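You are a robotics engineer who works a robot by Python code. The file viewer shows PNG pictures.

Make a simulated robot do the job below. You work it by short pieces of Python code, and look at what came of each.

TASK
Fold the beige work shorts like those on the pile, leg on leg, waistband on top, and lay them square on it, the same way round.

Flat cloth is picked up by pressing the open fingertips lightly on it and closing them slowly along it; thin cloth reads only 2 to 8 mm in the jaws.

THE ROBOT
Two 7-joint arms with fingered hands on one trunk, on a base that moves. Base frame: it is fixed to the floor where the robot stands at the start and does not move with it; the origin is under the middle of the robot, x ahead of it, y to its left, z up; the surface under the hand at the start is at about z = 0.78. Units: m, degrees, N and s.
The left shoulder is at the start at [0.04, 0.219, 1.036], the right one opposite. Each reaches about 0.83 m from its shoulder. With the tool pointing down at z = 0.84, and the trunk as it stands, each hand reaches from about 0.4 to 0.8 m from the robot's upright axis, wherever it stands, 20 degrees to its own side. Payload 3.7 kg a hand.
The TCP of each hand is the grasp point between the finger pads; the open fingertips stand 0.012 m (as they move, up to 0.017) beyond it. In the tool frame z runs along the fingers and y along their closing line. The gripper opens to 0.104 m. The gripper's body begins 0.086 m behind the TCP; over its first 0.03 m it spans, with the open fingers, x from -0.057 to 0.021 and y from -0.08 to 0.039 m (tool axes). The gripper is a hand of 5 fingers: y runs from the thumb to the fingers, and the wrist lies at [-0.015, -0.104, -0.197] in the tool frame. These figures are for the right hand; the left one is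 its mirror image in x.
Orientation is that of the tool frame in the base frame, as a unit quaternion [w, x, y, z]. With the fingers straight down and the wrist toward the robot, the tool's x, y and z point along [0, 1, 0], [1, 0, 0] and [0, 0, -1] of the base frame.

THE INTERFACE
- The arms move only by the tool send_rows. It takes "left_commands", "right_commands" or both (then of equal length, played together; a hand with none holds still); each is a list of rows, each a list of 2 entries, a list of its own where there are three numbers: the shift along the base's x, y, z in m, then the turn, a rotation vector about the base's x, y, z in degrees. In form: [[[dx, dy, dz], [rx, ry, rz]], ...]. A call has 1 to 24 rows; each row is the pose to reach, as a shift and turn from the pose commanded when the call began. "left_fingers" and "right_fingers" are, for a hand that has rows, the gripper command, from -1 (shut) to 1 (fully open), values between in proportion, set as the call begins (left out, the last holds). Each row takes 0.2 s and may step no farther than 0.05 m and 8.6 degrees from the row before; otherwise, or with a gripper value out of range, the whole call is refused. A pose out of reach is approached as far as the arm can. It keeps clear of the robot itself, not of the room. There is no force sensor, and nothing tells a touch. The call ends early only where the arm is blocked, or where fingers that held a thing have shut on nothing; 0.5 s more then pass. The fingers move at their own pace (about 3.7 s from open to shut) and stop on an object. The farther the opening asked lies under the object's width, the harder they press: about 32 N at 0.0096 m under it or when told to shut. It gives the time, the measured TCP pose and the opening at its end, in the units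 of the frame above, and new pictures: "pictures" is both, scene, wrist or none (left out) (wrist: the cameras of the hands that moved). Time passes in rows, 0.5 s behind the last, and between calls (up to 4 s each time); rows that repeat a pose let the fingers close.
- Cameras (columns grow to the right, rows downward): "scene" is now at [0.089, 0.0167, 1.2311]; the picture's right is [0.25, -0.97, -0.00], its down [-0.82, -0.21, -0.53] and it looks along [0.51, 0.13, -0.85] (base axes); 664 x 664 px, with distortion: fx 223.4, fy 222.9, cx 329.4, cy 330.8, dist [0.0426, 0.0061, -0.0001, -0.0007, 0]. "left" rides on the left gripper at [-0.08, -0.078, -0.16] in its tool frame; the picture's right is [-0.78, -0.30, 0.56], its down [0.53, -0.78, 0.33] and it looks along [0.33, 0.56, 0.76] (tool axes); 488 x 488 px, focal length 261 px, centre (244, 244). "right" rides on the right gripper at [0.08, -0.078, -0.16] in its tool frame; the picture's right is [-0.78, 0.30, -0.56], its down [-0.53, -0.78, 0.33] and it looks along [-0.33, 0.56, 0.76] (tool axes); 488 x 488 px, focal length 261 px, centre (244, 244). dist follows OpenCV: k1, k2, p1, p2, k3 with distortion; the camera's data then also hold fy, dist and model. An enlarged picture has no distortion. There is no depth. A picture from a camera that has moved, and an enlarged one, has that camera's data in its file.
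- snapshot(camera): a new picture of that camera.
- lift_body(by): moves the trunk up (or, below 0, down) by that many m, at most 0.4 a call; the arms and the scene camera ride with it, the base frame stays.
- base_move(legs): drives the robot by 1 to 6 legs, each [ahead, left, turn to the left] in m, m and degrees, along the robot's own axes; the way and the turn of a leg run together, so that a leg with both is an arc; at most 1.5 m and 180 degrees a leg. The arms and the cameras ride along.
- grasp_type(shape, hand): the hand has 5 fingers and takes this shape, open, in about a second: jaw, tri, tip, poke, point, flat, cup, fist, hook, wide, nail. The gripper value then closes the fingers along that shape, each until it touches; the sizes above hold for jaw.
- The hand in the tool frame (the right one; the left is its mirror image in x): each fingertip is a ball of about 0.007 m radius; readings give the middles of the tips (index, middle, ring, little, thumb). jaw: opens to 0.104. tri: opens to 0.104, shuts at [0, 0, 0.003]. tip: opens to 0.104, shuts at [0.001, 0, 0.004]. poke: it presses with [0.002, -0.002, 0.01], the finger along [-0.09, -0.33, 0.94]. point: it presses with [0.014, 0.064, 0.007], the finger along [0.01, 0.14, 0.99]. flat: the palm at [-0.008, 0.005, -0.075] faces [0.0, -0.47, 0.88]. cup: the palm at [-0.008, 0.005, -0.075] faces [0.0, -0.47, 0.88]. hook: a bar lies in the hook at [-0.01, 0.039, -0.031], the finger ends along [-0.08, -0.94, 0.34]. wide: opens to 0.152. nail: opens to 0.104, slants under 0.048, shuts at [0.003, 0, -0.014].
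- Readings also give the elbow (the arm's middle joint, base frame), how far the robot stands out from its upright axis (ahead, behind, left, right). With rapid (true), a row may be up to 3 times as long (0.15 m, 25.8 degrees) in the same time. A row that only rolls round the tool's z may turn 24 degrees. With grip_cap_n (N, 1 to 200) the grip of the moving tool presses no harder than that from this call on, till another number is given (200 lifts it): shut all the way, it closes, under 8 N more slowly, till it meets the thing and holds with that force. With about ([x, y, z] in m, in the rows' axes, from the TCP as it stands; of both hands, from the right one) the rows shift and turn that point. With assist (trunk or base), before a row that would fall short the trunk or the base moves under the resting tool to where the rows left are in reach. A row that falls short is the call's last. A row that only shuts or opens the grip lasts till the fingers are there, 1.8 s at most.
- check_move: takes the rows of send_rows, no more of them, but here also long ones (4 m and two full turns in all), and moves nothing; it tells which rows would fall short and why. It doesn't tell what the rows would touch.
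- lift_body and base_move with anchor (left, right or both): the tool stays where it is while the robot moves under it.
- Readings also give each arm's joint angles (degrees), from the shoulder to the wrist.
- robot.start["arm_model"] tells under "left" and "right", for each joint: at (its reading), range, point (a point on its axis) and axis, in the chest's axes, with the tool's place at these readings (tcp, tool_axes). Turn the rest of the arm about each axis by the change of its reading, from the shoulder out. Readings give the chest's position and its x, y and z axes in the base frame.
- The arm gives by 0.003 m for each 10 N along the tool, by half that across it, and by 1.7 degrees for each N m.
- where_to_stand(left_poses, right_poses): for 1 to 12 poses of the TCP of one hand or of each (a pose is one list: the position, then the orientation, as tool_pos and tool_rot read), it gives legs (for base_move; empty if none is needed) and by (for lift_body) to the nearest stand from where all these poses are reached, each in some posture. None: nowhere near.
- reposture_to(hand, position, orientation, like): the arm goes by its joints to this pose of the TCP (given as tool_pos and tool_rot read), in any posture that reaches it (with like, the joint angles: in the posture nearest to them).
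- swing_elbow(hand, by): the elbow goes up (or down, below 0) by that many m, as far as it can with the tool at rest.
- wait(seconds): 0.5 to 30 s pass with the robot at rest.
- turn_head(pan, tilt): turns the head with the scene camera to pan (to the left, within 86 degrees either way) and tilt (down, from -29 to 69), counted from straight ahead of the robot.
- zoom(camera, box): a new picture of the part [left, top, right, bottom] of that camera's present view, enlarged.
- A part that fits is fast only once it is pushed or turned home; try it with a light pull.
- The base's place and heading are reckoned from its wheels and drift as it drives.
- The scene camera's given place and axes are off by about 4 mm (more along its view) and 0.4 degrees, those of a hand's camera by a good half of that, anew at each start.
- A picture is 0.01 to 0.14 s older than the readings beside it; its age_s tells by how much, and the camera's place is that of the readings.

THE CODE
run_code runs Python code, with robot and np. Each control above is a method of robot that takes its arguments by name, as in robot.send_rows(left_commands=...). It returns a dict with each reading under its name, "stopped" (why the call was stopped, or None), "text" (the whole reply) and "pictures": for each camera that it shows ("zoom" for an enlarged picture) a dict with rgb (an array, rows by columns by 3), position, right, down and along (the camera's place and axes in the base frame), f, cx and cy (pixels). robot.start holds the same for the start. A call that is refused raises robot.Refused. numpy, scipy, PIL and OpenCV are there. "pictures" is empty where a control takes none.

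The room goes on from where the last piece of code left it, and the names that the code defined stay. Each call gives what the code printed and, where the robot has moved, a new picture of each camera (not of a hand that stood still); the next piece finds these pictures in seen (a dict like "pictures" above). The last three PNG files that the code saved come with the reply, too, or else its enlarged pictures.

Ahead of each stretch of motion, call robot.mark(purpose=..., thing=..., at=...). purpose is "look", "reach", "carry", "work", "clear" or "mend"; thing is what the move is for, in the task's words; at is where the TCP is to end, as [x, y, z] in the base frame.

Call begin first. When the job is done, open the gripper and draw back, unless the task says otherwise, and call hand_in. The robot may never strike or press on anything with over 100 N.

Request:
begin()

```text
The code runs in /workdir/runs/start0.
t: 0.0
left_tool_pos: [0.4942, 0.1346, 1.0393]
left_tool_rot: [-0.004, 0.709, 0.705, 0.0]
left_gripper_width: 0.1036
left_shape: jaw
left_fingertips: [[-0.0057, 0.058, 0.0028], [0.0113, 0.0589, 0.0044], [0.0275, 0.0599, -0.0001], [0.0434, 0.0567, -0.0185], [0.0001, -0.0585, 0.0019]]
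left_joint angles: [107.7, 38.0, -73.8, 103.7, 76.3, -97.4, 62.3]
left_elbow: [0.2879, 0.3991, 1.121]
right_tool_pos: [0.4655, -0.2788, 1.0547]
right_tool_rot: [-0.002, 0.709, 0.705, -0.002]
right_gripper_width: 0.1036
right_shape: jaw
right_fingertips: [[0.0062, 0.0577, 0.0025], [-0.0117, 0.0587, 0.0041], [-0.0286, 0.0593, 0.0004], [-0.0425, 0.0573, -0.0198], [0.0004, -0.0589, 0.0023]]
right_joint angles: [106.5, 59.7, -67.3, 107.3, -98.3, 97.9, -134.8]
right_elbow: [0.2062, -0.484, 1.0938]
trunk travel left (down, up): [-0.273, 0.198]
robot x, y, heading: [0.0001, 0.0008, 0.0]
stands out: [0.57, 0.41, 0.47, 0.56]
chest position: [0.0017, -0.0006, 1.0356]
chest axes: [[1.0, 0.0, -0.0015], [0.0, 1.0, 0.0006], [0.0015, -0.0006, 1.0]]
head pan, tilt: [14.6, 58.3]
at 0 s; pictures: scene, right, left
```

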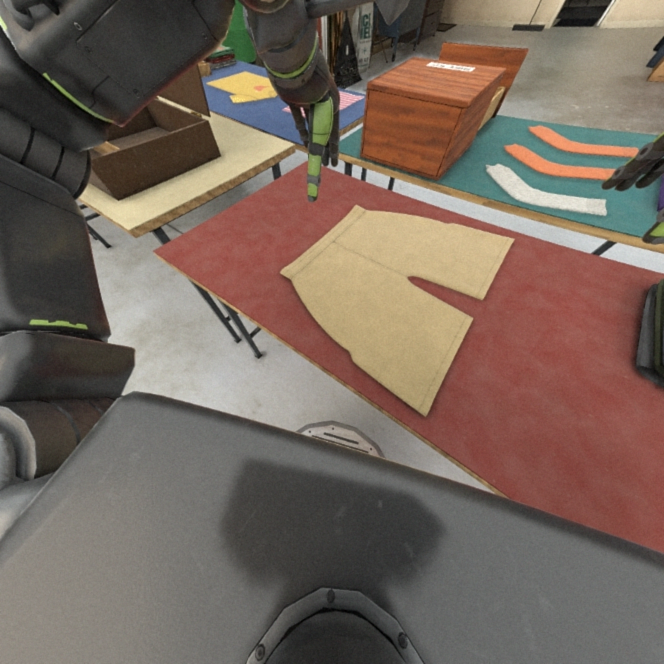

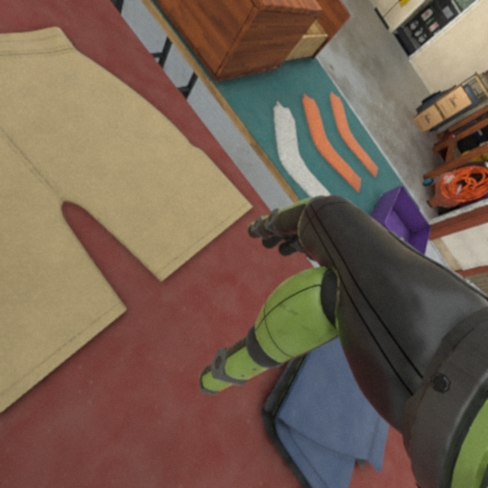

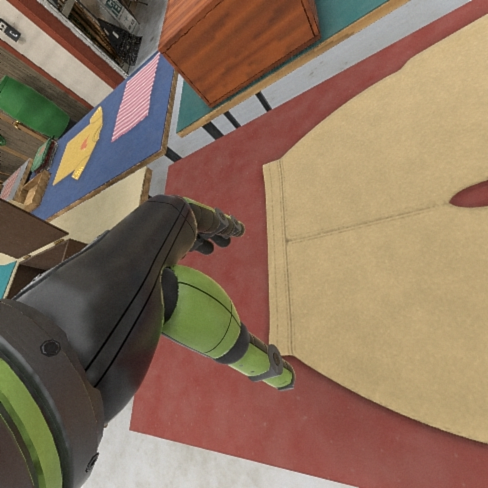

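```python
import numpy as np, cv2, json
from PIL import Image
print(robot.start.keys())
print(robot.start['arm_model'])
S0=robot.start['pictures']
for k,v in S0.items():
    print(k,{a:b for a,b in v.items() if a!='rgb'})
robot.mark(purpose="look",thing="pile of shorts",at=[0.4655,-0.2788,1.0547])
r=robot.turn_head(pan=-30,tilt=55)
print(r['text'])
S1=r['pictures']['scene']
print({a:b for a,b in S1.items() if a!='rgb'})
```

```text
dict_keys(['stopped', 'text', 't', 'left_tool_pos', 'left_tool_rot', 'left_gripper_width', 'left_shape', 'left_fingertips', 'left_joint angles', 'left_elbow', 'right_tool_pos', 'right_tool_rot', 'right_gripper_width', 'right_shape', 'right_fingertips', 'right_joint angles', 'right_elbow', 'trunk travel left (down, up)', 'robot x, y, heading', 'stands out', 'chest position', 'chest axes', 'head pan, tilt', 'pictures', 'arm_model'])
{'left': {'at': [107.69, 38.01, -73.82, 103.67, 76.29, -97.42, 62.27], 'range': [[-66.0, 170.0], [-23.0, 147.0], [-147.0, 147.0], [2.0, 144.0], [-164.0, 164.0], [-115.0, 115.0], [-172.0, 172.0]], 'point': [[0.0384, 0.1512, 0.0006], [0.0384, 0.2198, 0.0005], [0.1098, 0.2784, 0.0234], [0.286, 0.4, 0.0856], [0.3297, 0.3259, 0.1277], [0.3869, 0.1506, 0.2028], [0.4199, 0.1506, 0.1588]], 'axis': [[0.0, -1.0, 0.0006], [-0.3054, 0.0006, 0.9522], [-0.7502, -0.616, -0.2402], [0.4567, -0.22, -0.862], [-0.2872, 0.8806, -0.3769], [-0.7098, -0.4599, -0.5336], [-0.6007, -0.0004, 0.7995]], 'slides': [False, False, False, False, False, False, False], 'tcp': [0.491, 0.1359, 0.0053], 'tool_axes': [[0.0046, 1.0, 0.0039], [1.0, -0.0046, -0.0014], [-0.0014, 0.0039, -1.0]]}, 'right': {'at': [106.47, 59.72, -67.3, 107.3, -98.33, 97.85, -134.77], 'range': [[-66.0, 170.0], [-23.0, 147.0], [-147.0, 147.0], [2.0, 144.0], [-164.0, 164.0], [-115.0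, 115.0], [-172.0, 172.0]], 'point': [[0.0384, -0.15, 0.0007], [0.0384, -0.2185, 0.0008], [0.0844, -0.3007, 0.0145], [0.2048, -0.4831, 0.0585], [0.2629, -0.4311, 0.1141], [0.3586, -0.2915, 0.219], [0.3915, -0.2918, 0.175]], 'axis': [[0.0, -1.0, 0.0006], [0.2851, -0.0006, -0.9585], [0.4832, -0.8635, 0.1442], [-0.5824, -0.1941, 0.7894], [0.4805, 0.7012, 0.5268], [-0.5645, 0.707, -0.4261], [0.5993, -0.004, -0.8005]], 'slides': [False, False, False, False, False, False, False], 'tcp': [0.4625, -0.2773, 0.0214], 'tool_axes': [[0.0055, 1.0, -0.0009], [1.0, -0.0055, -0.0031], [-0.0031, -0.0009, -1.0]]}}
scene {'position': array([0.089 , 0.0167, 1.2311]), 'right': array([ 0.2519, -0.9678, -0.001 ]), 'down': array([-0.8238, -0.2139, -0.5251]), 'along': array([ 0.5079,  0.133 , -0.8511]), 'f': 223.4, 'cx': 329.4, 'cy': 330.8, 'fy': 222.9, 'dist': array([ 0.0426,  0.0061, -0.0001, -0.0007,  0.    ]), 'model': 'radial', 'age_s': 0.051}
right {'position': array([ 0.3885, -0.1972,  1.2156]), 'right': array([ 0.2953, -0.7781,  0.5544]), 'down': array([-0.7825, -0.5299, -0.327 ]), 'along': array([ 0.5482, -0.3372, -0.7654]), 'f': 260.7, 'cx': 244.0, 'cy': 244.0, 'age_s': 0.038}
left {'position': array([0.417 , 0.0535, 1.1998]), 'right': array([-0.3032, -0.7715, -0.5593]), 'down': array([-0.7757,  0.5408, -0.3253]), 'along': array([ 0.5534,  0.3353, -0.7625]), 'f': 260.7, 'cx': 244.0, 'cy': 244.0, 'age_s': 0.039}
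t: 1.5
left_tool_pos: [0.4941, 0.1347, 1.0393]
left_tool_rot: [-0.004, 0.709, 0.705, 0.0]
left_gripper_width: 0.1036
left_shape: jaw
left_fingertips: [[-0.0057, 0.058, 0.0028], [0.0113, 0.0589, 0.0044], [0.0275, 0.0599, -0.0001], [0.0434, 0.0567, -0.0185], [0.0001, -0.0585, 0.0019]]
left_joint angles: [107.7, 38.0, -73.8, 103.6, 76.3, -97.5, 62.2]
left_elbow: [0.2879, 0.3991, 1.121]
right_tool_pos: [0.4654, -0.2787, 1.0544]
right_tool_rot: [-0.003, 0.709, 0.705, -0.002]
right_gripper_width: 0.1036
right_shape: jaw
right_fingertips: [[0.0062, 0.0577, 0.0025], [-0.0117, 0.0587, 0.0041], [-0.0286, 0.0593, 0.0004], [-0.0425, 0.0573, -0.0198], [0.0004, -0.0589, 0.0023]]
right_joint angles: [106.5, 59.7, -67.3, 107.3, -98.3, 97.9, -134.7]
right_elbow: [0.2059, -0.4841, 1.0931]
trunk travel left (down, up): [-0.273, 0.198]
robot x, y, heading: [0.0001, 0.0008, 0.0]
stands out: [0.57, 0.41, 0.47, 0.56]
chest position: [0.0017, -0.0007, 1.0356]
chest axes: [[1.0, 0.0, -0.0015], [0.0, 1.0, 0.0006], [0.0015, -0.0006, 1.0]]
head pan, tilt: [-30.0, 55.0]
{'position': array([ 0.085 , -0.0371,  1.2351]), 'right': array([-4.993e-01, -8.664e-01,  2.000e-04]), 'down': array([-0.7104,  0.4092, -0.5726]), 'along': array([ 0.4961, -0.2861, -0.8198]), 'f': 223.4, 'cx': 329.4, 'cy': 330.8, 'fy': 222.9, 'dist': array([ 0.0426,  0.0061, -0.0001, -0.0007,  0.    ]), 'model': 'radial', 'age_s': 0.038}
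at 2 s; pictures: scene
```

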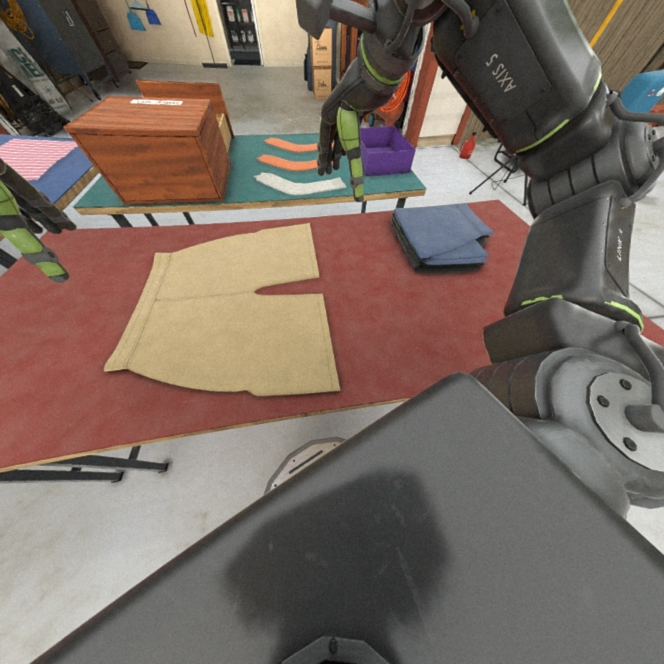

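```python
def save(p,name): Image.fromarray(p['rgb']).save(name)
z1=robot.zoom(camera='scene',box=[380,175,505,300])['pictures']['zoom']
save(z1,'z1.png')
print({a:b for a,b in z1.items() if a!='rgb'}, z1['rgb'].shape)
z2=robot.zoom(camera='scene',box=[90,180,360,450])['pictures']['zoom']
save(z2,'z2.png')
z3=robot.zoom(camera='right',box=[240,320,408,488])['pictures']['zoom']
save(z3,'z3.png')
```

```text
{'position': array([ 0.085 , -0.0371,  1.2351]), 'right': array([-4.993e-01, -8.664e-01,  2.000e-04]), 'down': array([-0.7104,  0.4092, -0.5726]), 'along': array([ 0.4961, -0.2861, -0.8198]), 'f': 1210.6, 'cx': -265.7, 'cy': 826.7, 'age_s': 0.038} (664, 664, 3)
at 2 s; pictures: z1.png, z2.png, z3.png
```

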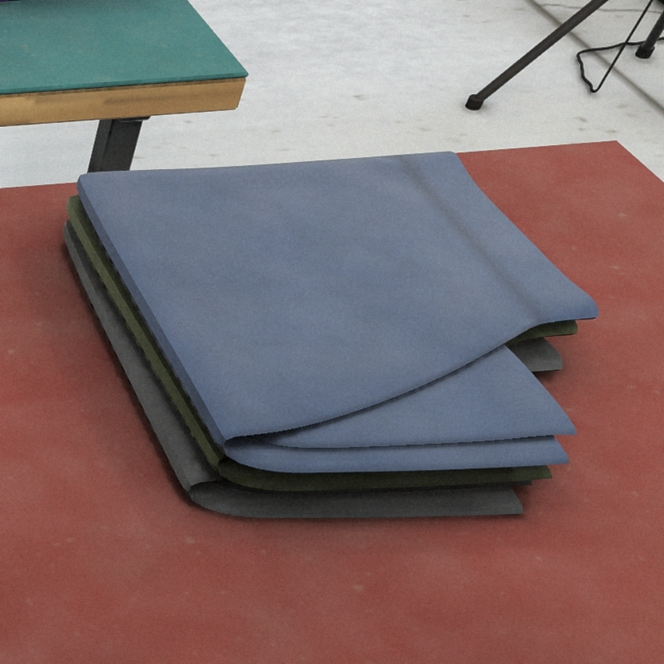

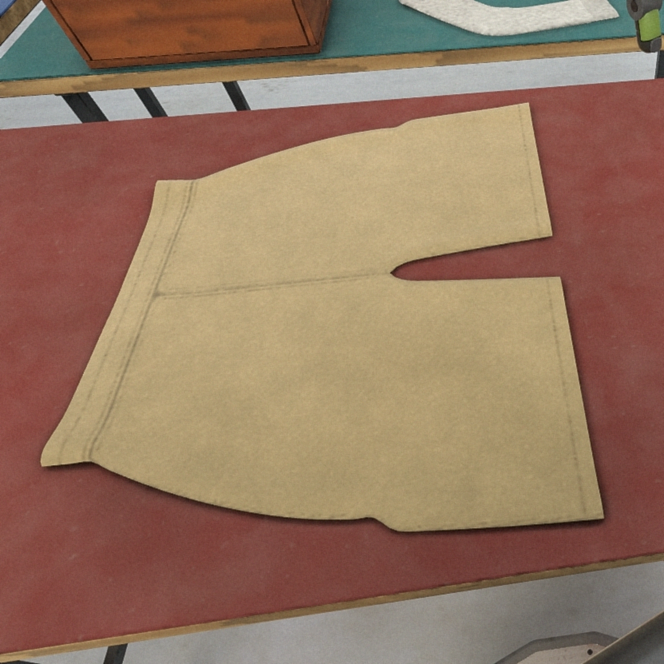

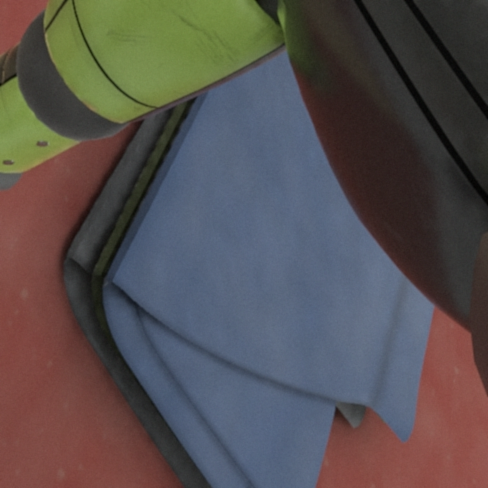

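```python
def proj(p,P):
    P=np.atleast_2d(np.asarray(P,float))
    d=P-np.array(p['position'])
    x=d@np.array(p['right']);y=d@np.array(p['down']);z=d@np.array(p['along'])
    z=np.where(z<1e-3,1e-3,z)
    x=x/z;y=y/z
    if 'dist' in p and p['dist'] is not None:
        k1,k2,p1,p2,k3=p['dist']
        r2=x*x+y*y
        s=1+k1*r2+k2*r2**2+k3*r2**3
        x,y=x*s+2*p1*x*y+p2*(r2+2*x*x), y*s+p1*(r2+2*y*y)+2*p2*x*y
    return np.stack([p['cx']+p['f']*x,p['cy']+p.get('fy',p['f'])*y],-1)
def ray(p,uv):
    u,v=uv
    x=(u-p['cx'])/p['f'];y=(v-p['cy'])/p.get('fy',p['f'])
    if 'dist' in p and p['dist'] is not None:
        k1,k2,p1,p2,k3=p['dist']
        xd,yd=x,y
        for i in range(30):
            r2=x*x+y*y
            s=1+k1*r2+k2*r2**2+k3*r2**3
            x=(xd-(2*p1*x*y+p2*(r2+2*x*x)))/s
            y=(yd-(p1*(r2+2*y*y)+2*p2*x*y))/s
    d=x*np.array(p['right'])+y*np.array(p['down'])+np.array(p['along'])
    return np.array(p['position']),d/np.linalg.norm(d)
def onz(p,uv,z):
    o,d=ray(p,uv); return o+d*(z-o[2])/d[2]
def tri(obs):
    A=np.zeros((3,3));b=np.zeros(3);R=[]
    for p,uv in obs:
        o,d=ray(p,uv);M=np.eye(3)-np.outer(d,d);A+=M;b+=M@o;R.append((o,d))
    X=np.linalg.solve(A,b)
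    return X,[round(float(np.linalg.norm(np.cross(X-o,d))),4) for o,d in R]
def bev(p,z,xr=(0.1,0.95),yr=(-0.8,0.55),res=0.0012,grid=0.1):
    xs=np.arange(xr[1],xr[0],-res);ys=np.arange(yr[1],yr[0],-res)
    X,Y=np.meshgrid(xs,ys,indexing='ij')
    uv=proj(p,np.stack([X.ravel(),Y.ravel(),np.full(X.size,z)],-1)).reshape(X.shape+(2,)).astype(np.float32)
    im=cv2.remap(p['rgb'],uv[...,0],uv[...,1],cv2.INTER_CUBIC)
    im=np.ascontiguousarray(im)
    if grid:
        ov=im.copy()
        for x in np.arange(np.ceil(xr[0]/grid)*grid,xr[1],grid):
            r=int(round((xr[1]-x)/res));cv2.line(ov,(0,r),(im.shape[1],r),(255,255,255),1);cv2.putText(im,'%.2f'%x,(2,r-2),0,0.4,(255,255,0),1);cv2.putText(ov,'%.2f'%x,(2,r-2),0,0.4,(255,255,0),1)
        for y in np.arange(np.ceil(yr[0]/grid)*grid,yr[1],grid):
            c=int(round((yr[1]-y)/res));cv2.line(ov,(c,0),(c,im.shape[0]),(255,255,255),1);cv2.putText(im,'%.2f'%y,(c+2,12),0,0.4,(255,255,0),1);cv2.putText(ov,'%.2f'%y,(c+2,12),0,0.4,(255,255,0),1)
        im=cv2.addWeighted(im,0.7,ov,0.3,0)
    return im
L0=S0['left'];R0=S0['right'];C0=S0['scene']
print('crotch',tri([(z2,(391,272)),(L0,(449,202)),(R0,(62,205))]))
print('waist far',tri([(z2,(157,181)),(L0,(262,165)),(R0,(59,27))]))
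print('hem far outer',tri([(z2,(528,103)),(R0,(252,207))]))
print('hem far inner',tri([(z2,(552,235)),(R0,(163,281))]))
print('hem near inner',tri([(z2,(561,277)),(R0,(126,309))]))
print('seam',tri([(z2,(157,295)),(L0,(287,241))]))
print('table corner',tri([(C0,(154,251)),(L0,(130,431))]))
Image.fromarray(bev(S1,0.78)).save('b1.png')
Image.fromarray(bev(C0,0.78)).save('b2.png')
Image.fromarray(bev(R0,0.78)).save('b3.png')
```

```text
crotch (array([ 0.57557085, -0.08032802,  0.78064239]), [0.0044, 0.0036, 0.0068])
waist far (array([0.86651784, 0.12189297, 0.79051905]), [0.0045, 0.0017, 0.0037])
hem far outer (array([ 0.78864583, -0.36466523,  0.79714827]), [0.0034, 0.0034])
hem far inner (array([ 0.54209325, -0.26944941,  0.78218453]), [0.0033, 0.0033])
hem near inner (array([ 0.47513099, -0.24220138,  0.78469865]), [0.0011, 0.0011])
seam (array([0.66347746, 0.15015671, 0.79051916]), [0.0004, 0.0004])
table corner (array([0.48864785, 0.64090619, 0.78583094]), [0.0017, 0.0017])
at 2 s; pictures: b1.png, b2.png, b3.png
```

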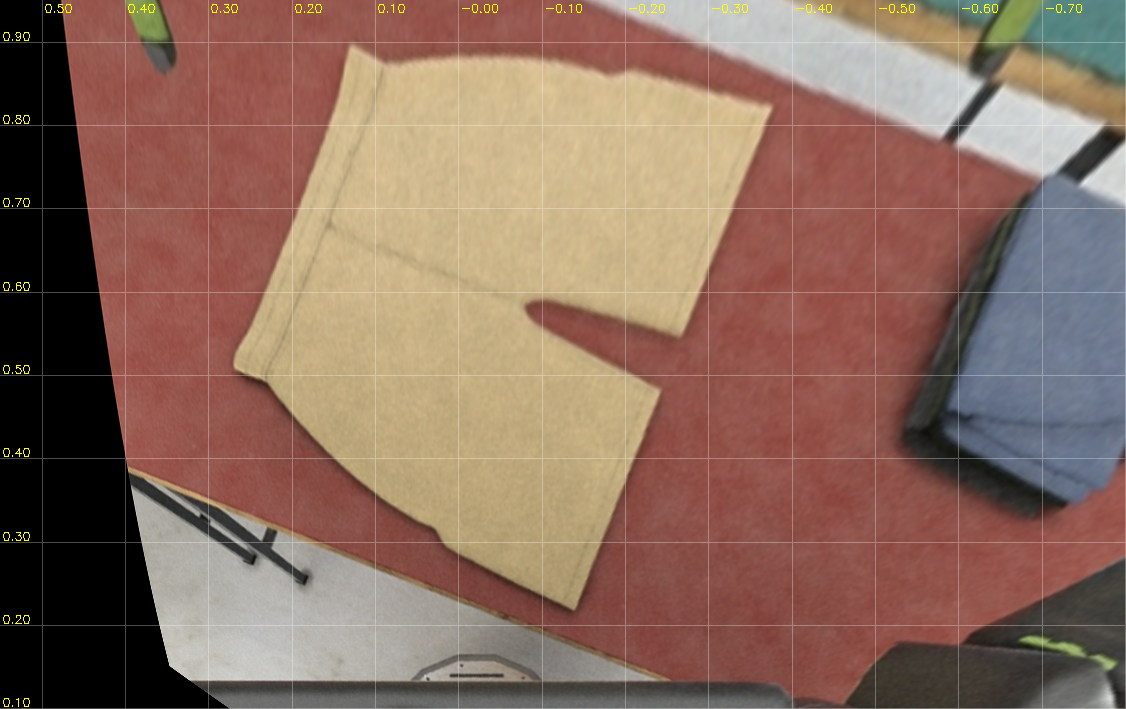

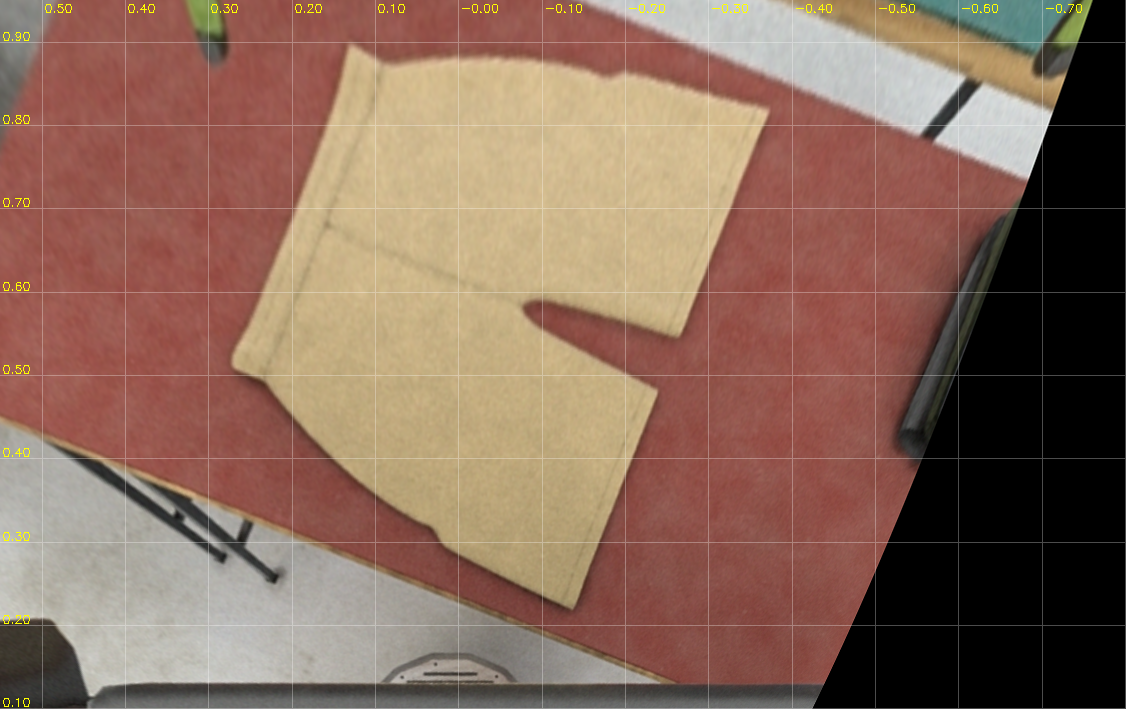

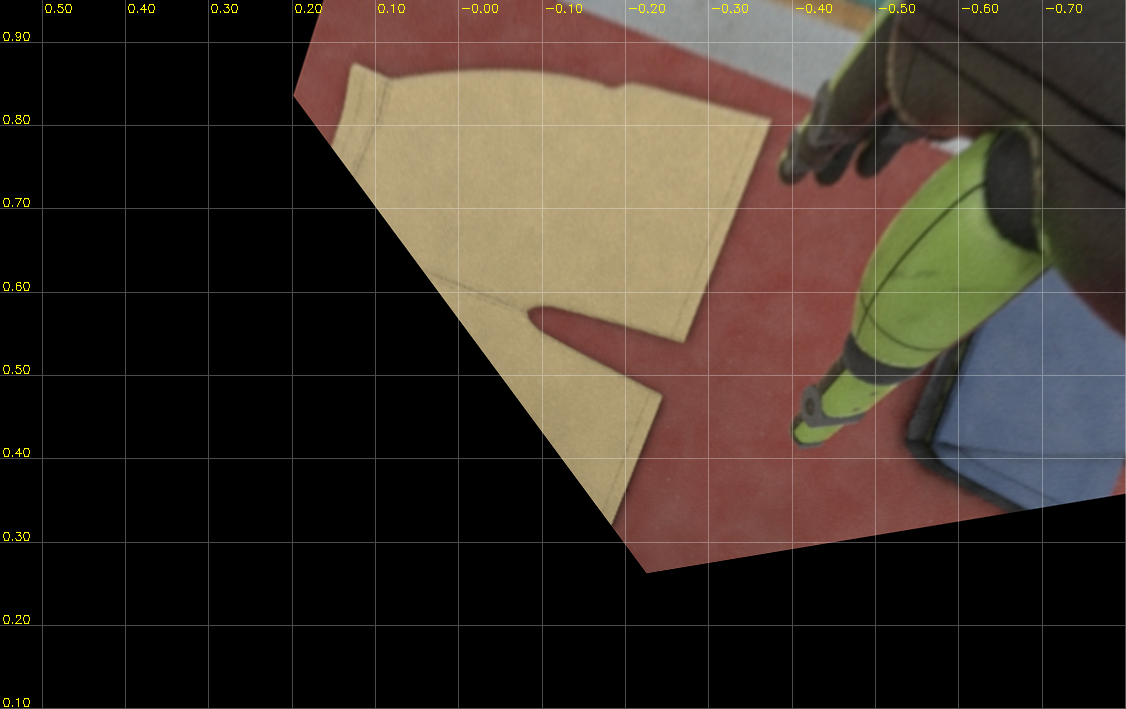

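```python
print('pile fold near top',tri([(z1,(226,441)),(z3,(111,281))]))
print('pile waist near',tri([(z1,(597,317)),(z3,(406,441))]))
print('grey waist',tri([(z1,(562,368)),(z3,(356,428))]))
print('grey fold near',tri([(z1,(190,487)),(z3,(66,258))]))
for uv in [(0,470),(200,430),(400,400)]:
    print(onz(S1,uv,0.78))
for uv in [(80,230),(300,217),(498,200)]:
    print(onz(S1,uv,0.78))
TH=np.radians(-20.5)
def RT(th): return np.array([[np.cos(th),-np.sin(th),0],[np.sin(th),np.cos(th),0],[0,0,1]])
def t2b(P): return np.asarray(P,float)@RT(TH).T
def b2t(P): return np.asarray(P,float)@RT(TH)
def bevt(p,z,xr=(0.1,1.05),yr=(-0.8,0.55),res=0.0012,grid=0.1):
    xs=np.arange(xr[1],xr[0],-res);ys=np.arange(yr[1],yr[0],-res)
    X,Y=np.meshgrid(xs,ys,indexing='ij')
    uv=proj(p,t2b(np.stack([X.ravel(),Y.ravel(),np.full(X.size,z)],-1))).reshape(X.shape+(2,)).astype(np.float32)
    im=cv2.remap(p['rgb'],uv[...,0],uv[...,1],cv2.INTER_CUBIC)
    im=np.ascontiguousarray(im)
    if grid:
        ov=im.copy()
        for x in np.arange(np.ceil(xr[0]/grid)*grid,xr[1],grid):
            r=int(round((xr[1]-x)/res));cv2.line(ov,(0,r),(im.shape[1],r),(255,255,255),1);cv2.putText(im,'%.2f'%x,(2,r-2),0,0.4,(255,255,0),1);cv2.putText(ov,'%.2f'%x,(2,r-2),0,0.4,(255,255,0),1)
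        for y in np.arange(np.ceil(yr[0]/grid)*grid,yr[1],grid):
            c=int(round((yr[1]-y)/res));cv2.line(ov,(c,0),(c,im.shape[0]),(255,255,255),1);cv2.putText(im,'%.2f'%y,(c+2,12),0,0.4,(255,255,0),1);cv2.putText(ov,'%.2f'%y,(c+2,12),0,0.4,(255,255,0),1)
        im=cv2.addWeighted(im,0.7,ov,0.3,0)
    return im
Image.fromarray(bevt(S1,0.783)).save('b1.png')
Image.fromarray(bevt(z1,0.83,xr=(0.45,1.0),yr=(-0.75,-0.25),res=0.0007,grid=0.05)).save('b2.png')
Image.fromarray(bevt(z2,0.785,xr=(0.2,0.95),yr=(-0.12,0.52),res=0.0008,grid=0.05)).save('b3.png')
```

```text
pile fold near top (array([ 0.41792135, -0.53185465,  0.82721218]), [0.002, 0.002])
pile waist near (array([ 0.39806321, -0.80733319,  0.82493063]), [0.0037, 0.0037])
grey waist (array([ 0.39514472, -0.79683072,  0.79570723]), [0.0032, 0.0032])
grey fold near (array([ 0.42196359, -0.52157491,  0.79764564]), [0.0014, 0.0014])
[0.38725226 0.39671892 0.78      ]
[0.28494374 0.12537655 0.78      ]
[ 0.14013136 -0.23438698  0.78      ]
[1.12592095 0.31548199 0.78      ]
[ 0.87272373 -0.36274635  0.78      ]
[ 0.5747622  -1.08812178  0.78      ]
at 2 s; pictures: b1.png, b2.png, b3.png
```

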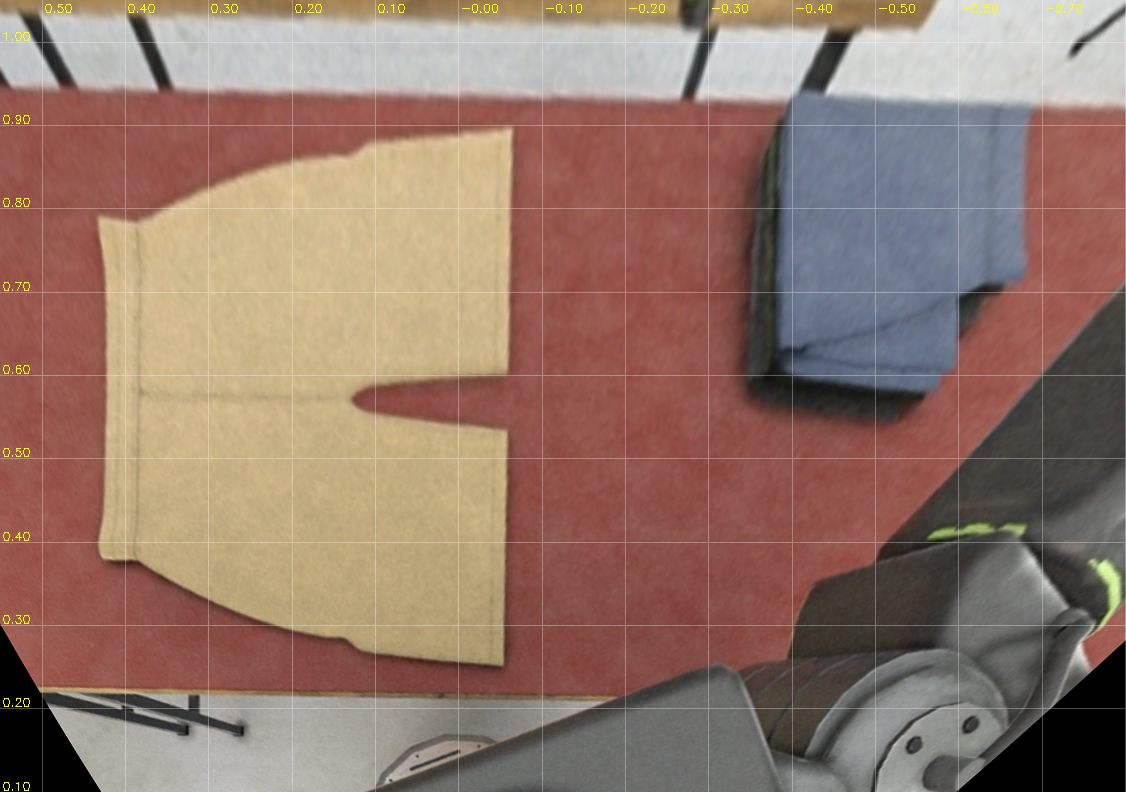

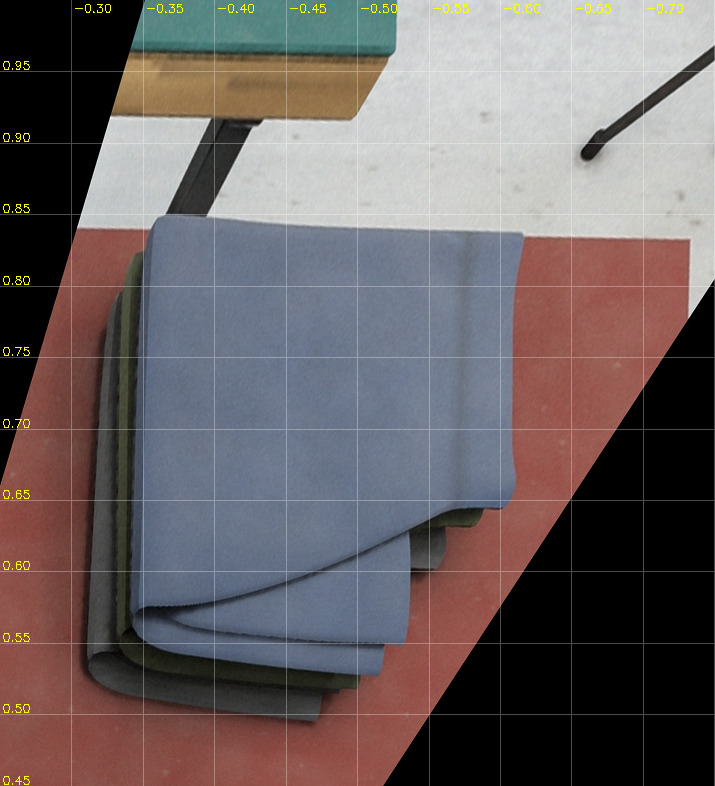

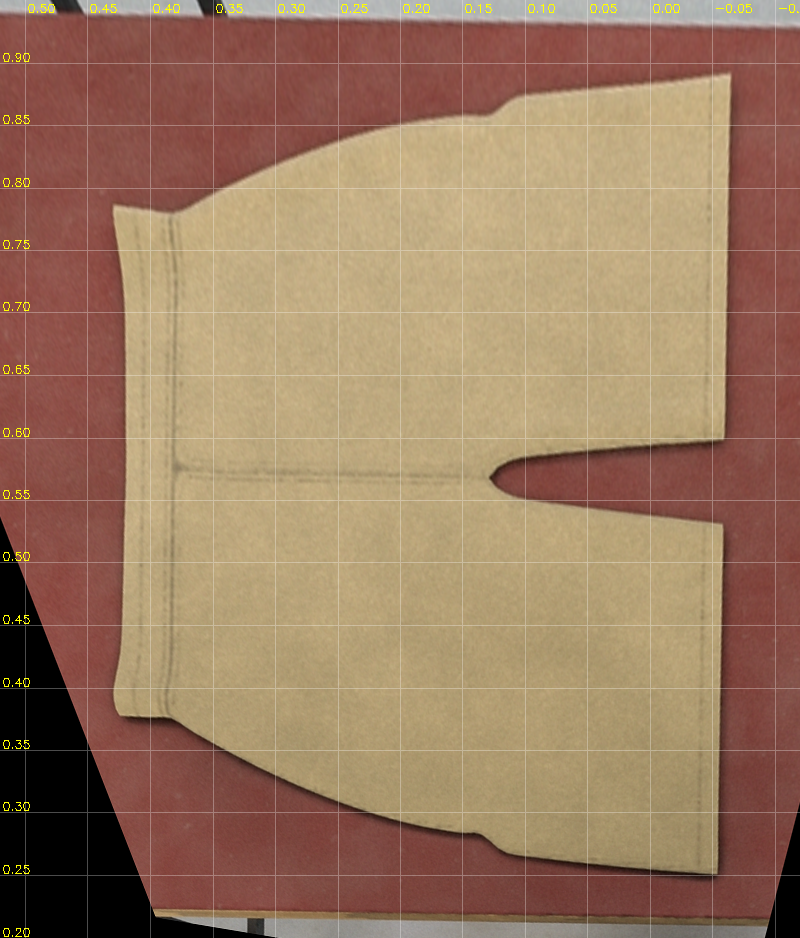

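```python
from scipy.spatial.transform import Rotation as Rot
TH=np.radians(-21.3)
D0=np.array([[0,1,0],[1,0,0],[0,0,-1]],float).T
def ori(yaw=0,tilt=0,roll=0):
    # table-frame orientation: yaw about z, tilt (fingers forward) about closing-normal, roll about closing line
    return RT(TH)@Rot.from_euler('z',yaw,degrees=True).as_matrix()@Rot.from_euler('y',-tilt,degrees=True).as_matrix()@Rot.from_euler('x',roll,degrees=True).as_matrix()@D0
def quat(R):
    q=Rot.from_matrix(R).as_quat();return [q[3],q[0],q[1],q[2]]
def q2R(q): return Rot.from_quat([q[1],q[2],q[3],q[0]]).as_matrix()
def pose(Pt,R): return [float(a) for a in t2b(Pt)]+[float(a) for a in quat(R)]
for name,uv in dict(wf=(157,181),wf2=(194,180),hfo=(528,103),hfi=(552,235),hni=(561,277),hno=(604,517),wn=(42,465),wn2=(90,462),crotch=(391,272),seam=(157,295)).items():
    print(name,b2t(onz(z2,uv,0.785)).round(3))
print('R0',[b2t(onz(R0,uv,0.785)).round(3) for uv in [(59,27),(252,207),(163,281),(126,309),(62,205)]])
print('L0',[b2t(onz(L0,uv,0.785)).round(3) for uv in [(262,165),(287,241),(449,202)]])
for z in (0.1,0.2,0.3): print('base thing',onz(C0,(340,422),z), onz(C0,(297,432),z),onz(C0,(383,456),z))
print('feet',b2t(onz(S1,(165,467),0.02)),b2t(onz(S1,(120,477),0.02)))
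for xx in (0.80,0.83,0.86):
    r=robot.where_to_stand(left_poses=[pose([xx-0.1,0.41,0.795],ori())],right_poses=[pose([xx,-0.02,0.795],ori())])
    print(xx,r['text'])
print([m for m in dir(robot) if not m.startswith('_')])
```

```text
wf [0.778 0.44  0.785]
wf2 [0.773 0.393 0.785]
hfo [ 0.889 -0.051  0.785]
hfi [ 0.6   -0.051  0.785]
hni [ 0.53  -0.052  0.785]
hno [ 0.252 -0.05   0.785]
wn [0.373 0.43  0.785]
wn2 [0.37  0.389 0.785]
crotch [0.567 0.136 0.785]
seam [0.57  0.385 0.785]
R0 [array([0.766, 0.429, 0.785]), array([ 0.879, -0.057,  0.785]), array([ 0.602, -0.057,  0.785]), array([ 0.53 , -0.054,  0.785]), array([0.56 , 0.126, 0.785])]
L0 [array([0.766, 0.431, 0.785]), array([0.566, 0.384, 0.785]), array([0.564, 0.138, 0.785])]
base thing [0.2857023  0.01711745 0.1       ] [0.19450478 0.19949057 0.1       ] [ 0.19985692 -0.19543591  0.1       ]
base thing [0.26831195 0.01708054 0.2       ] [0.18517715 0.18333014 0.2       ] [ 0.19005611 -0.17668108  0.2       ]
base thing [0.25092159 0.01704363 0.3       ] [0.17584953 0.16716972 0.3       ] [ 0.18025531 -0.15792624  0.3       ]
feet [0.29937476 0.71542281 0.02      ] [0.29659644 0.89021987 0.02      ]
0.8 legs: [[0.225, 0.15, 0.0]]
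by: 0.0
0.83 legs: [[0.225, -0.075, 0.0]]
by: 0.1
0.86 legs: [[0.3, 0.15, 0.0]]
by: 0.1
['Refused', 'start']
at 2 s; pictures: scene
```

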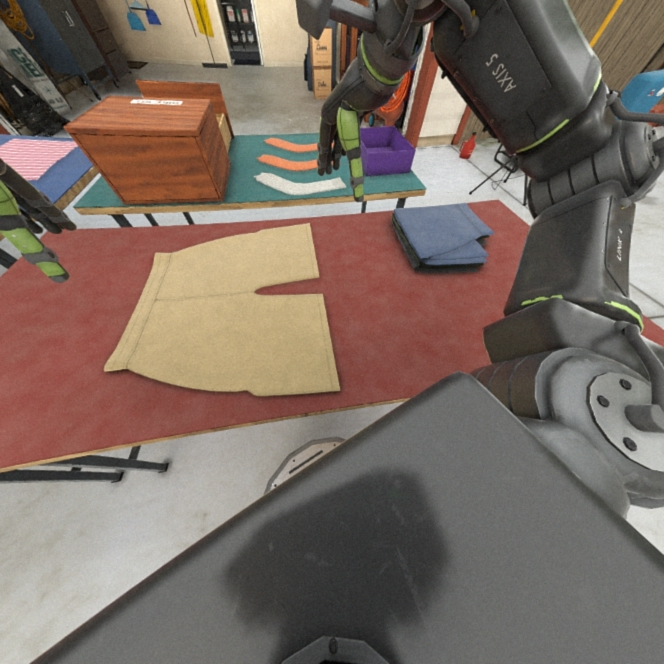

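```python
from scipy.optimize import least_squares
AM=robot.start['arm_model']
def fk(side,q,pts=False):
    m=AM[side];R=np.eye(3);t=np.zeros(3);P=[]
    for i in range(7):
        a=np.array(m['axis'][i]);a=a/np.linalg.norm(a);p=np.array(m['point'][i])
        P.append(R@p+t)
        Ri=Rot.from_rotvec(a*np.radians(q[i]-m['at'][i])).as_matrix()
        t=R@(p-Ri@p)+t;R=R@Ri
    Rt=R@np.array(m['tool_axes']).T
    if pts: return R@np.array(m['tcp'])+t,Rt,P
    return R@np.array(m['tcp'])+t,Rt
def ik(side,p,R,q0=None,w=0.0005):
    m=AM[side];rg=np.array(m['range'])
    q0=np.array(m['at'] if q0 is None else q0,float)
    def f(q):
        pp,RR=fk(side,q)
        return np.r_[(pp-p)*10,Rot.from_matrix(RR@R.T).as_rotvec()*2,w*np.radians(q-q0)*10]
    s=least_squares(f,np.clip(q0,rg[:,0]+3.1,rg[:,1]-3.1),bounds=(rg[:,0]+3,rg[:,1]-3),x_scale=30)
    pp,RR=fk(side,s.x)
    return s.x,np.linalg.norm(pp-p),np.degrees(np.linalg.norm(Rot.from_matrix(RR@R.T).as_rotvec()))
def orr(yaw=0,tilt=0,roll=0): return RT(TH).T@ori(yaw,tilt,roll)
print(fk('right',AM['right']['at']))
for zc in (0.93,1.0356,1.13):
  for x in (0.72,0.76,0.80,0.84):
    q,e,a=ik('right',np.array([x,-0.21,0.795-zc]),orr())
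    print(zc,x,q.round(0),round(e,4),round(a,1))
def chk(side,p,R,cur=None):
    cur=cur or last
    p0=np.array(cur[side+'_tool_pos']);R0_=q2R(cur[side+'_tool_rot'])
    row=[[float(a) for a in (np.array(p)-p0)],[float(a) for a in np.degrees(Rot.from_matrix(R@R0_.T).as_rotvec())]]
    return robot.check_move(**{side+'_commands':[row]})['text']
last=robot.start
for x in (0.72,0.76,0.80,0.84):
    print(x,chk('right',[x,-0.21,0.795],orr()))
```

```text
(array([ 0.4625, -0.2773,  0.0214]), array([[ 5.5e-03,  1.0e+00, -3.1e-03],
       [ 1.0e+00, -5.5e-03, -9.0e-04],
       [-9.0e-04, -3.1e-03, -1.0e+00]]))
0.93 0.72 [  92.   21.  -78.   44. -112.   66. -156.] 0.0 0.0
0.93 0.76 [  96.    9.  -96.   17.  -90.   56. -169.] 0.0054 1.7
0.93 0.8 [  95.    6.  -97.   13.  -90.   50. -169.] 0.0248 7.2
0.93 0.84 [  94.    5.  -98.   11.  -90.   44. -169.] 0.0472 12.4
1.0356 0.72 [  82.   22.  -81.   45. -116.   56. -152.] 0.0 0.0
1.0356 0.76 [  87.    8.  -97.   16.  -90.   47. -169.] 0.0047 1.4
1.0356 0.8 [  86.    6.  -98.   12.  -90.   41. -169.] 0.0264 6.8
1.0356 0.84 [  85.    5.  -98.    9.  -91.   35. -169.] 0.0515 11.8
1.13 0.72 [  74.   17.  -82.   35. -117.   45. -155.] 0.0 0.0
1.13 0.76 [  77.    6.  -98.   12.  -90.   36. -169.] 0.0128 3.1
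1.13 0.8 [  77.    5.  -99.    9.  -91.   31. -169.] 0.038 8.1
1.13 0.84 [  76.    4.  -93.    8.  -97.   27. -169.] 0.0663 12.4
0.72 every row is in reach
right fingertips at the last pose, as now bent (base frame): [[0.777, -0.203, 0.793], [0.778, -0.22, 0.792], [0.778, -0.237, 0.796], [0.776, -0.252, 0.815], [0.66, -0.209, 0.794]]
0.76 right hand would fall short: row 1 (row 1: joint 7 at its end (1 is at the shoulder); short by 0.007 m and 0.0 degrees; no clear posture reaches the last pose from here; it does with the base 0.1 m ahead and 0.0 to the left; it does with the tool turned by [21.0, -21.0, 0.0] degrees about the base axes; with assist the robot looks for a place from which the rows are in reach)
right fingertips at the last pose, as now bent (base frame): [[0.817, -0.203, 0.793], [0.818, -0.22, 0.792], [0.818, -0.237, 0.796], [0.816, -0.252, 0.815], [0.7, -0.209, 0.794]]
0.8 right hand would fall short: row 1 (row 1: joint 7 at its end (1 is at the shoulder); short by 0.057 m and 0.0 degrees; no clear posture reaches the last pose from here; it does with the base 0.1 m ahead and 0.0 to the left; with assist the robot looks for a place from which the rows are in reach)
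right fingertips at the last pose, as now bent (base frame): [[0.857, -0.203, 0.793], [0.858, -0.22, 0.792], [0.858, -0.237, 0.796], [0.856, -0.252, 0.815], [0.74, -0.209, 0.794]]
0.84 right hand would fall short: row 1 (row 1: joint 7 at its end (1 is at the shoulder); short by 0.104 m and 0.0 degrees; no clear posture reaches the last pose from here; it does with the base 0.2 m ahead and 0.0 to the left; with assist the robot looks for a place from which the rows are in reach)
right fingertips at the last pose, as now bent (base frame): [[0.897, -0.203, 0.793], [0.898, -0.22, 0.792], [0.898, -0.237, 0.796], [0.896, -0.252, 0.815], [0.78, -0.209, 0.794]]
at 2 s; pictures: scene
```

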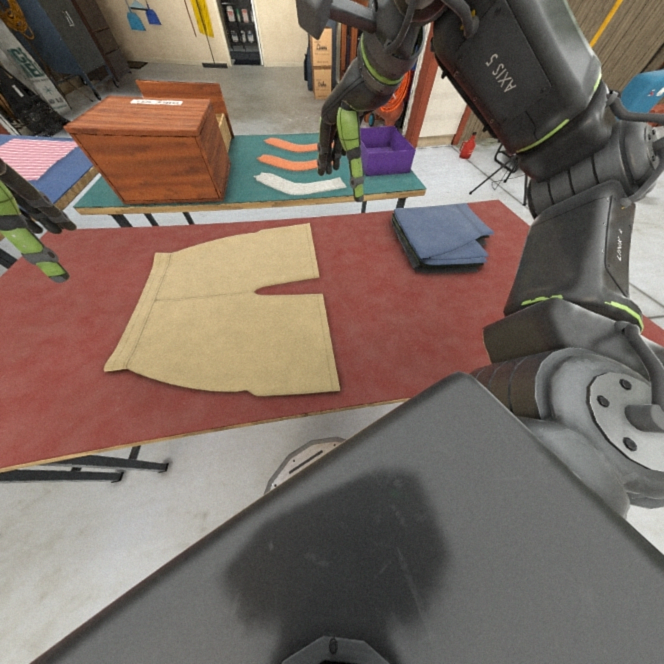

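```python
def leg_to(xt,yt,h_rel,cur):
    x,y,h=cur['robot x, y, heading']
    tgt=t2b([xt,yt,0]);d=RT(np.radians(h)).T@(tgt-np.array([x,y,0]))
    dth=np.radians(np.degrees(TH)+h_rel-h)
    if abs(dth)>1e-4:
        V=np.array([[np.sin(dth),-(1-np.cos(dth))],[1-np.cos(dth),np.sin(dth)]])/dth
        d=np.linalg.solve(V,d[:2])
    return [float(d[0]),float(d[1]),float(np.degrees(dth))]
def brief(r):
    print('t',r['t'],'stopped',r['stopped'])
    for s in ('left','right'):
        if s+'_tool_pos' in r: print(s,b2t(r[s+'_tool_pos']).round(4),'w',r[s+'_gripper_width'],'q',r[s+'_joint angles'],'elb',b2t(r[s+'_elbow']).round(3))
    x,y,h=r['robot x, y, heading'];print('base',b2t([x,y,0]).round(3),round(h-np.degrees(TH),1),'chest z',r['chest position'][2],r['stands out'])
lg=leg_to(0.05,0.183,14.5,last);print(lg)
robot.mark(purpose="reach",thing="beige work shorts, far leg",at=[float(a) for a in t2b([0.84,-0.025,0.795])])
last=robot.base_move(legs=[lg]);brief(last)
last=robot.turn_head(pan=-14,tilt=50);S2=last['pictures']['scene']
Image.fromarray(bevt(S2,0.785,xr=(0.15,1.0),yr=(-0.7,0.6))).save('b1.png')
```

```text
[0.10383453173374353, 0.1580621722812246, -6.800000000000001]
t 3.7 stopped None
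left [0.4962 0.4375 1.039 ] w 0.1036 q [107.7, 38.0, -73.8, 103.7, 76.3, -97.5, 62.3] elb [0.231 0.642 1.121]
right [0.572  0.0304 1.0542] w 0.1036 q [106.4, 59.7, -67.3, 107.3, -98.3, 97.9, -134.7] elb [ 0.372 -0.234  1.093]
base [0.052 0.183 0.   ] 14.9 chest z 1.0357 [0.57, 0.41, 0.47, 0.56]
at 5 s; pictures: scene, right, left, b1.png
```

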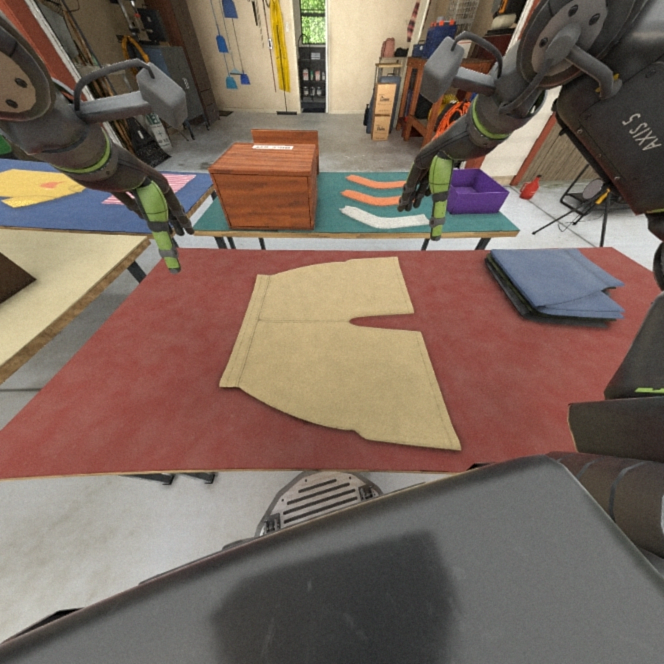

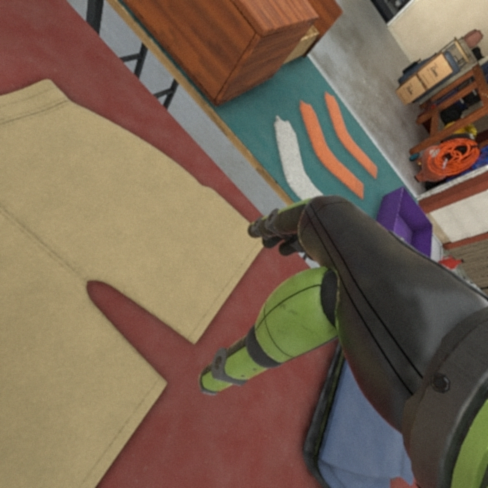

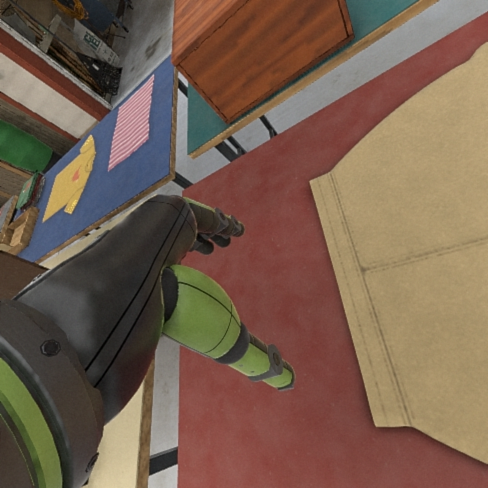

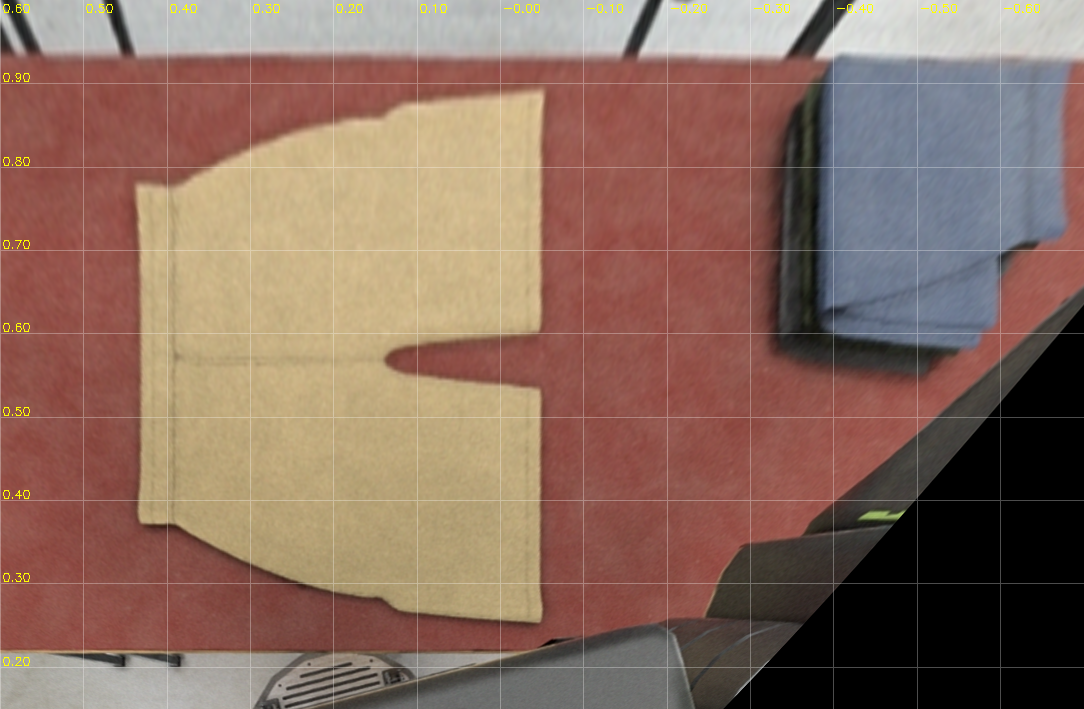

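```python
L2=seen['left'];R2=seen['right']
z4=robot.zoom(camera='scene',box=[205,210,475,480])['pictures']['zoom'];save(z4,'z4.png')
Image.fromarray(bevt(L2,0.785,xr=(0.3,0.95),yr=(0.0,0.6),res=0.0008,grid=0.05)).save('b2.png')
Image.fromarray(bevt(R2,0.785,xr=(0.3,0.95),yr=(-0.15,0.5),res=0.0008,grid=0.05)).save('b3.png')
```

```text
at 5 s; pictures: z4.png, b2.png, b3.png
```

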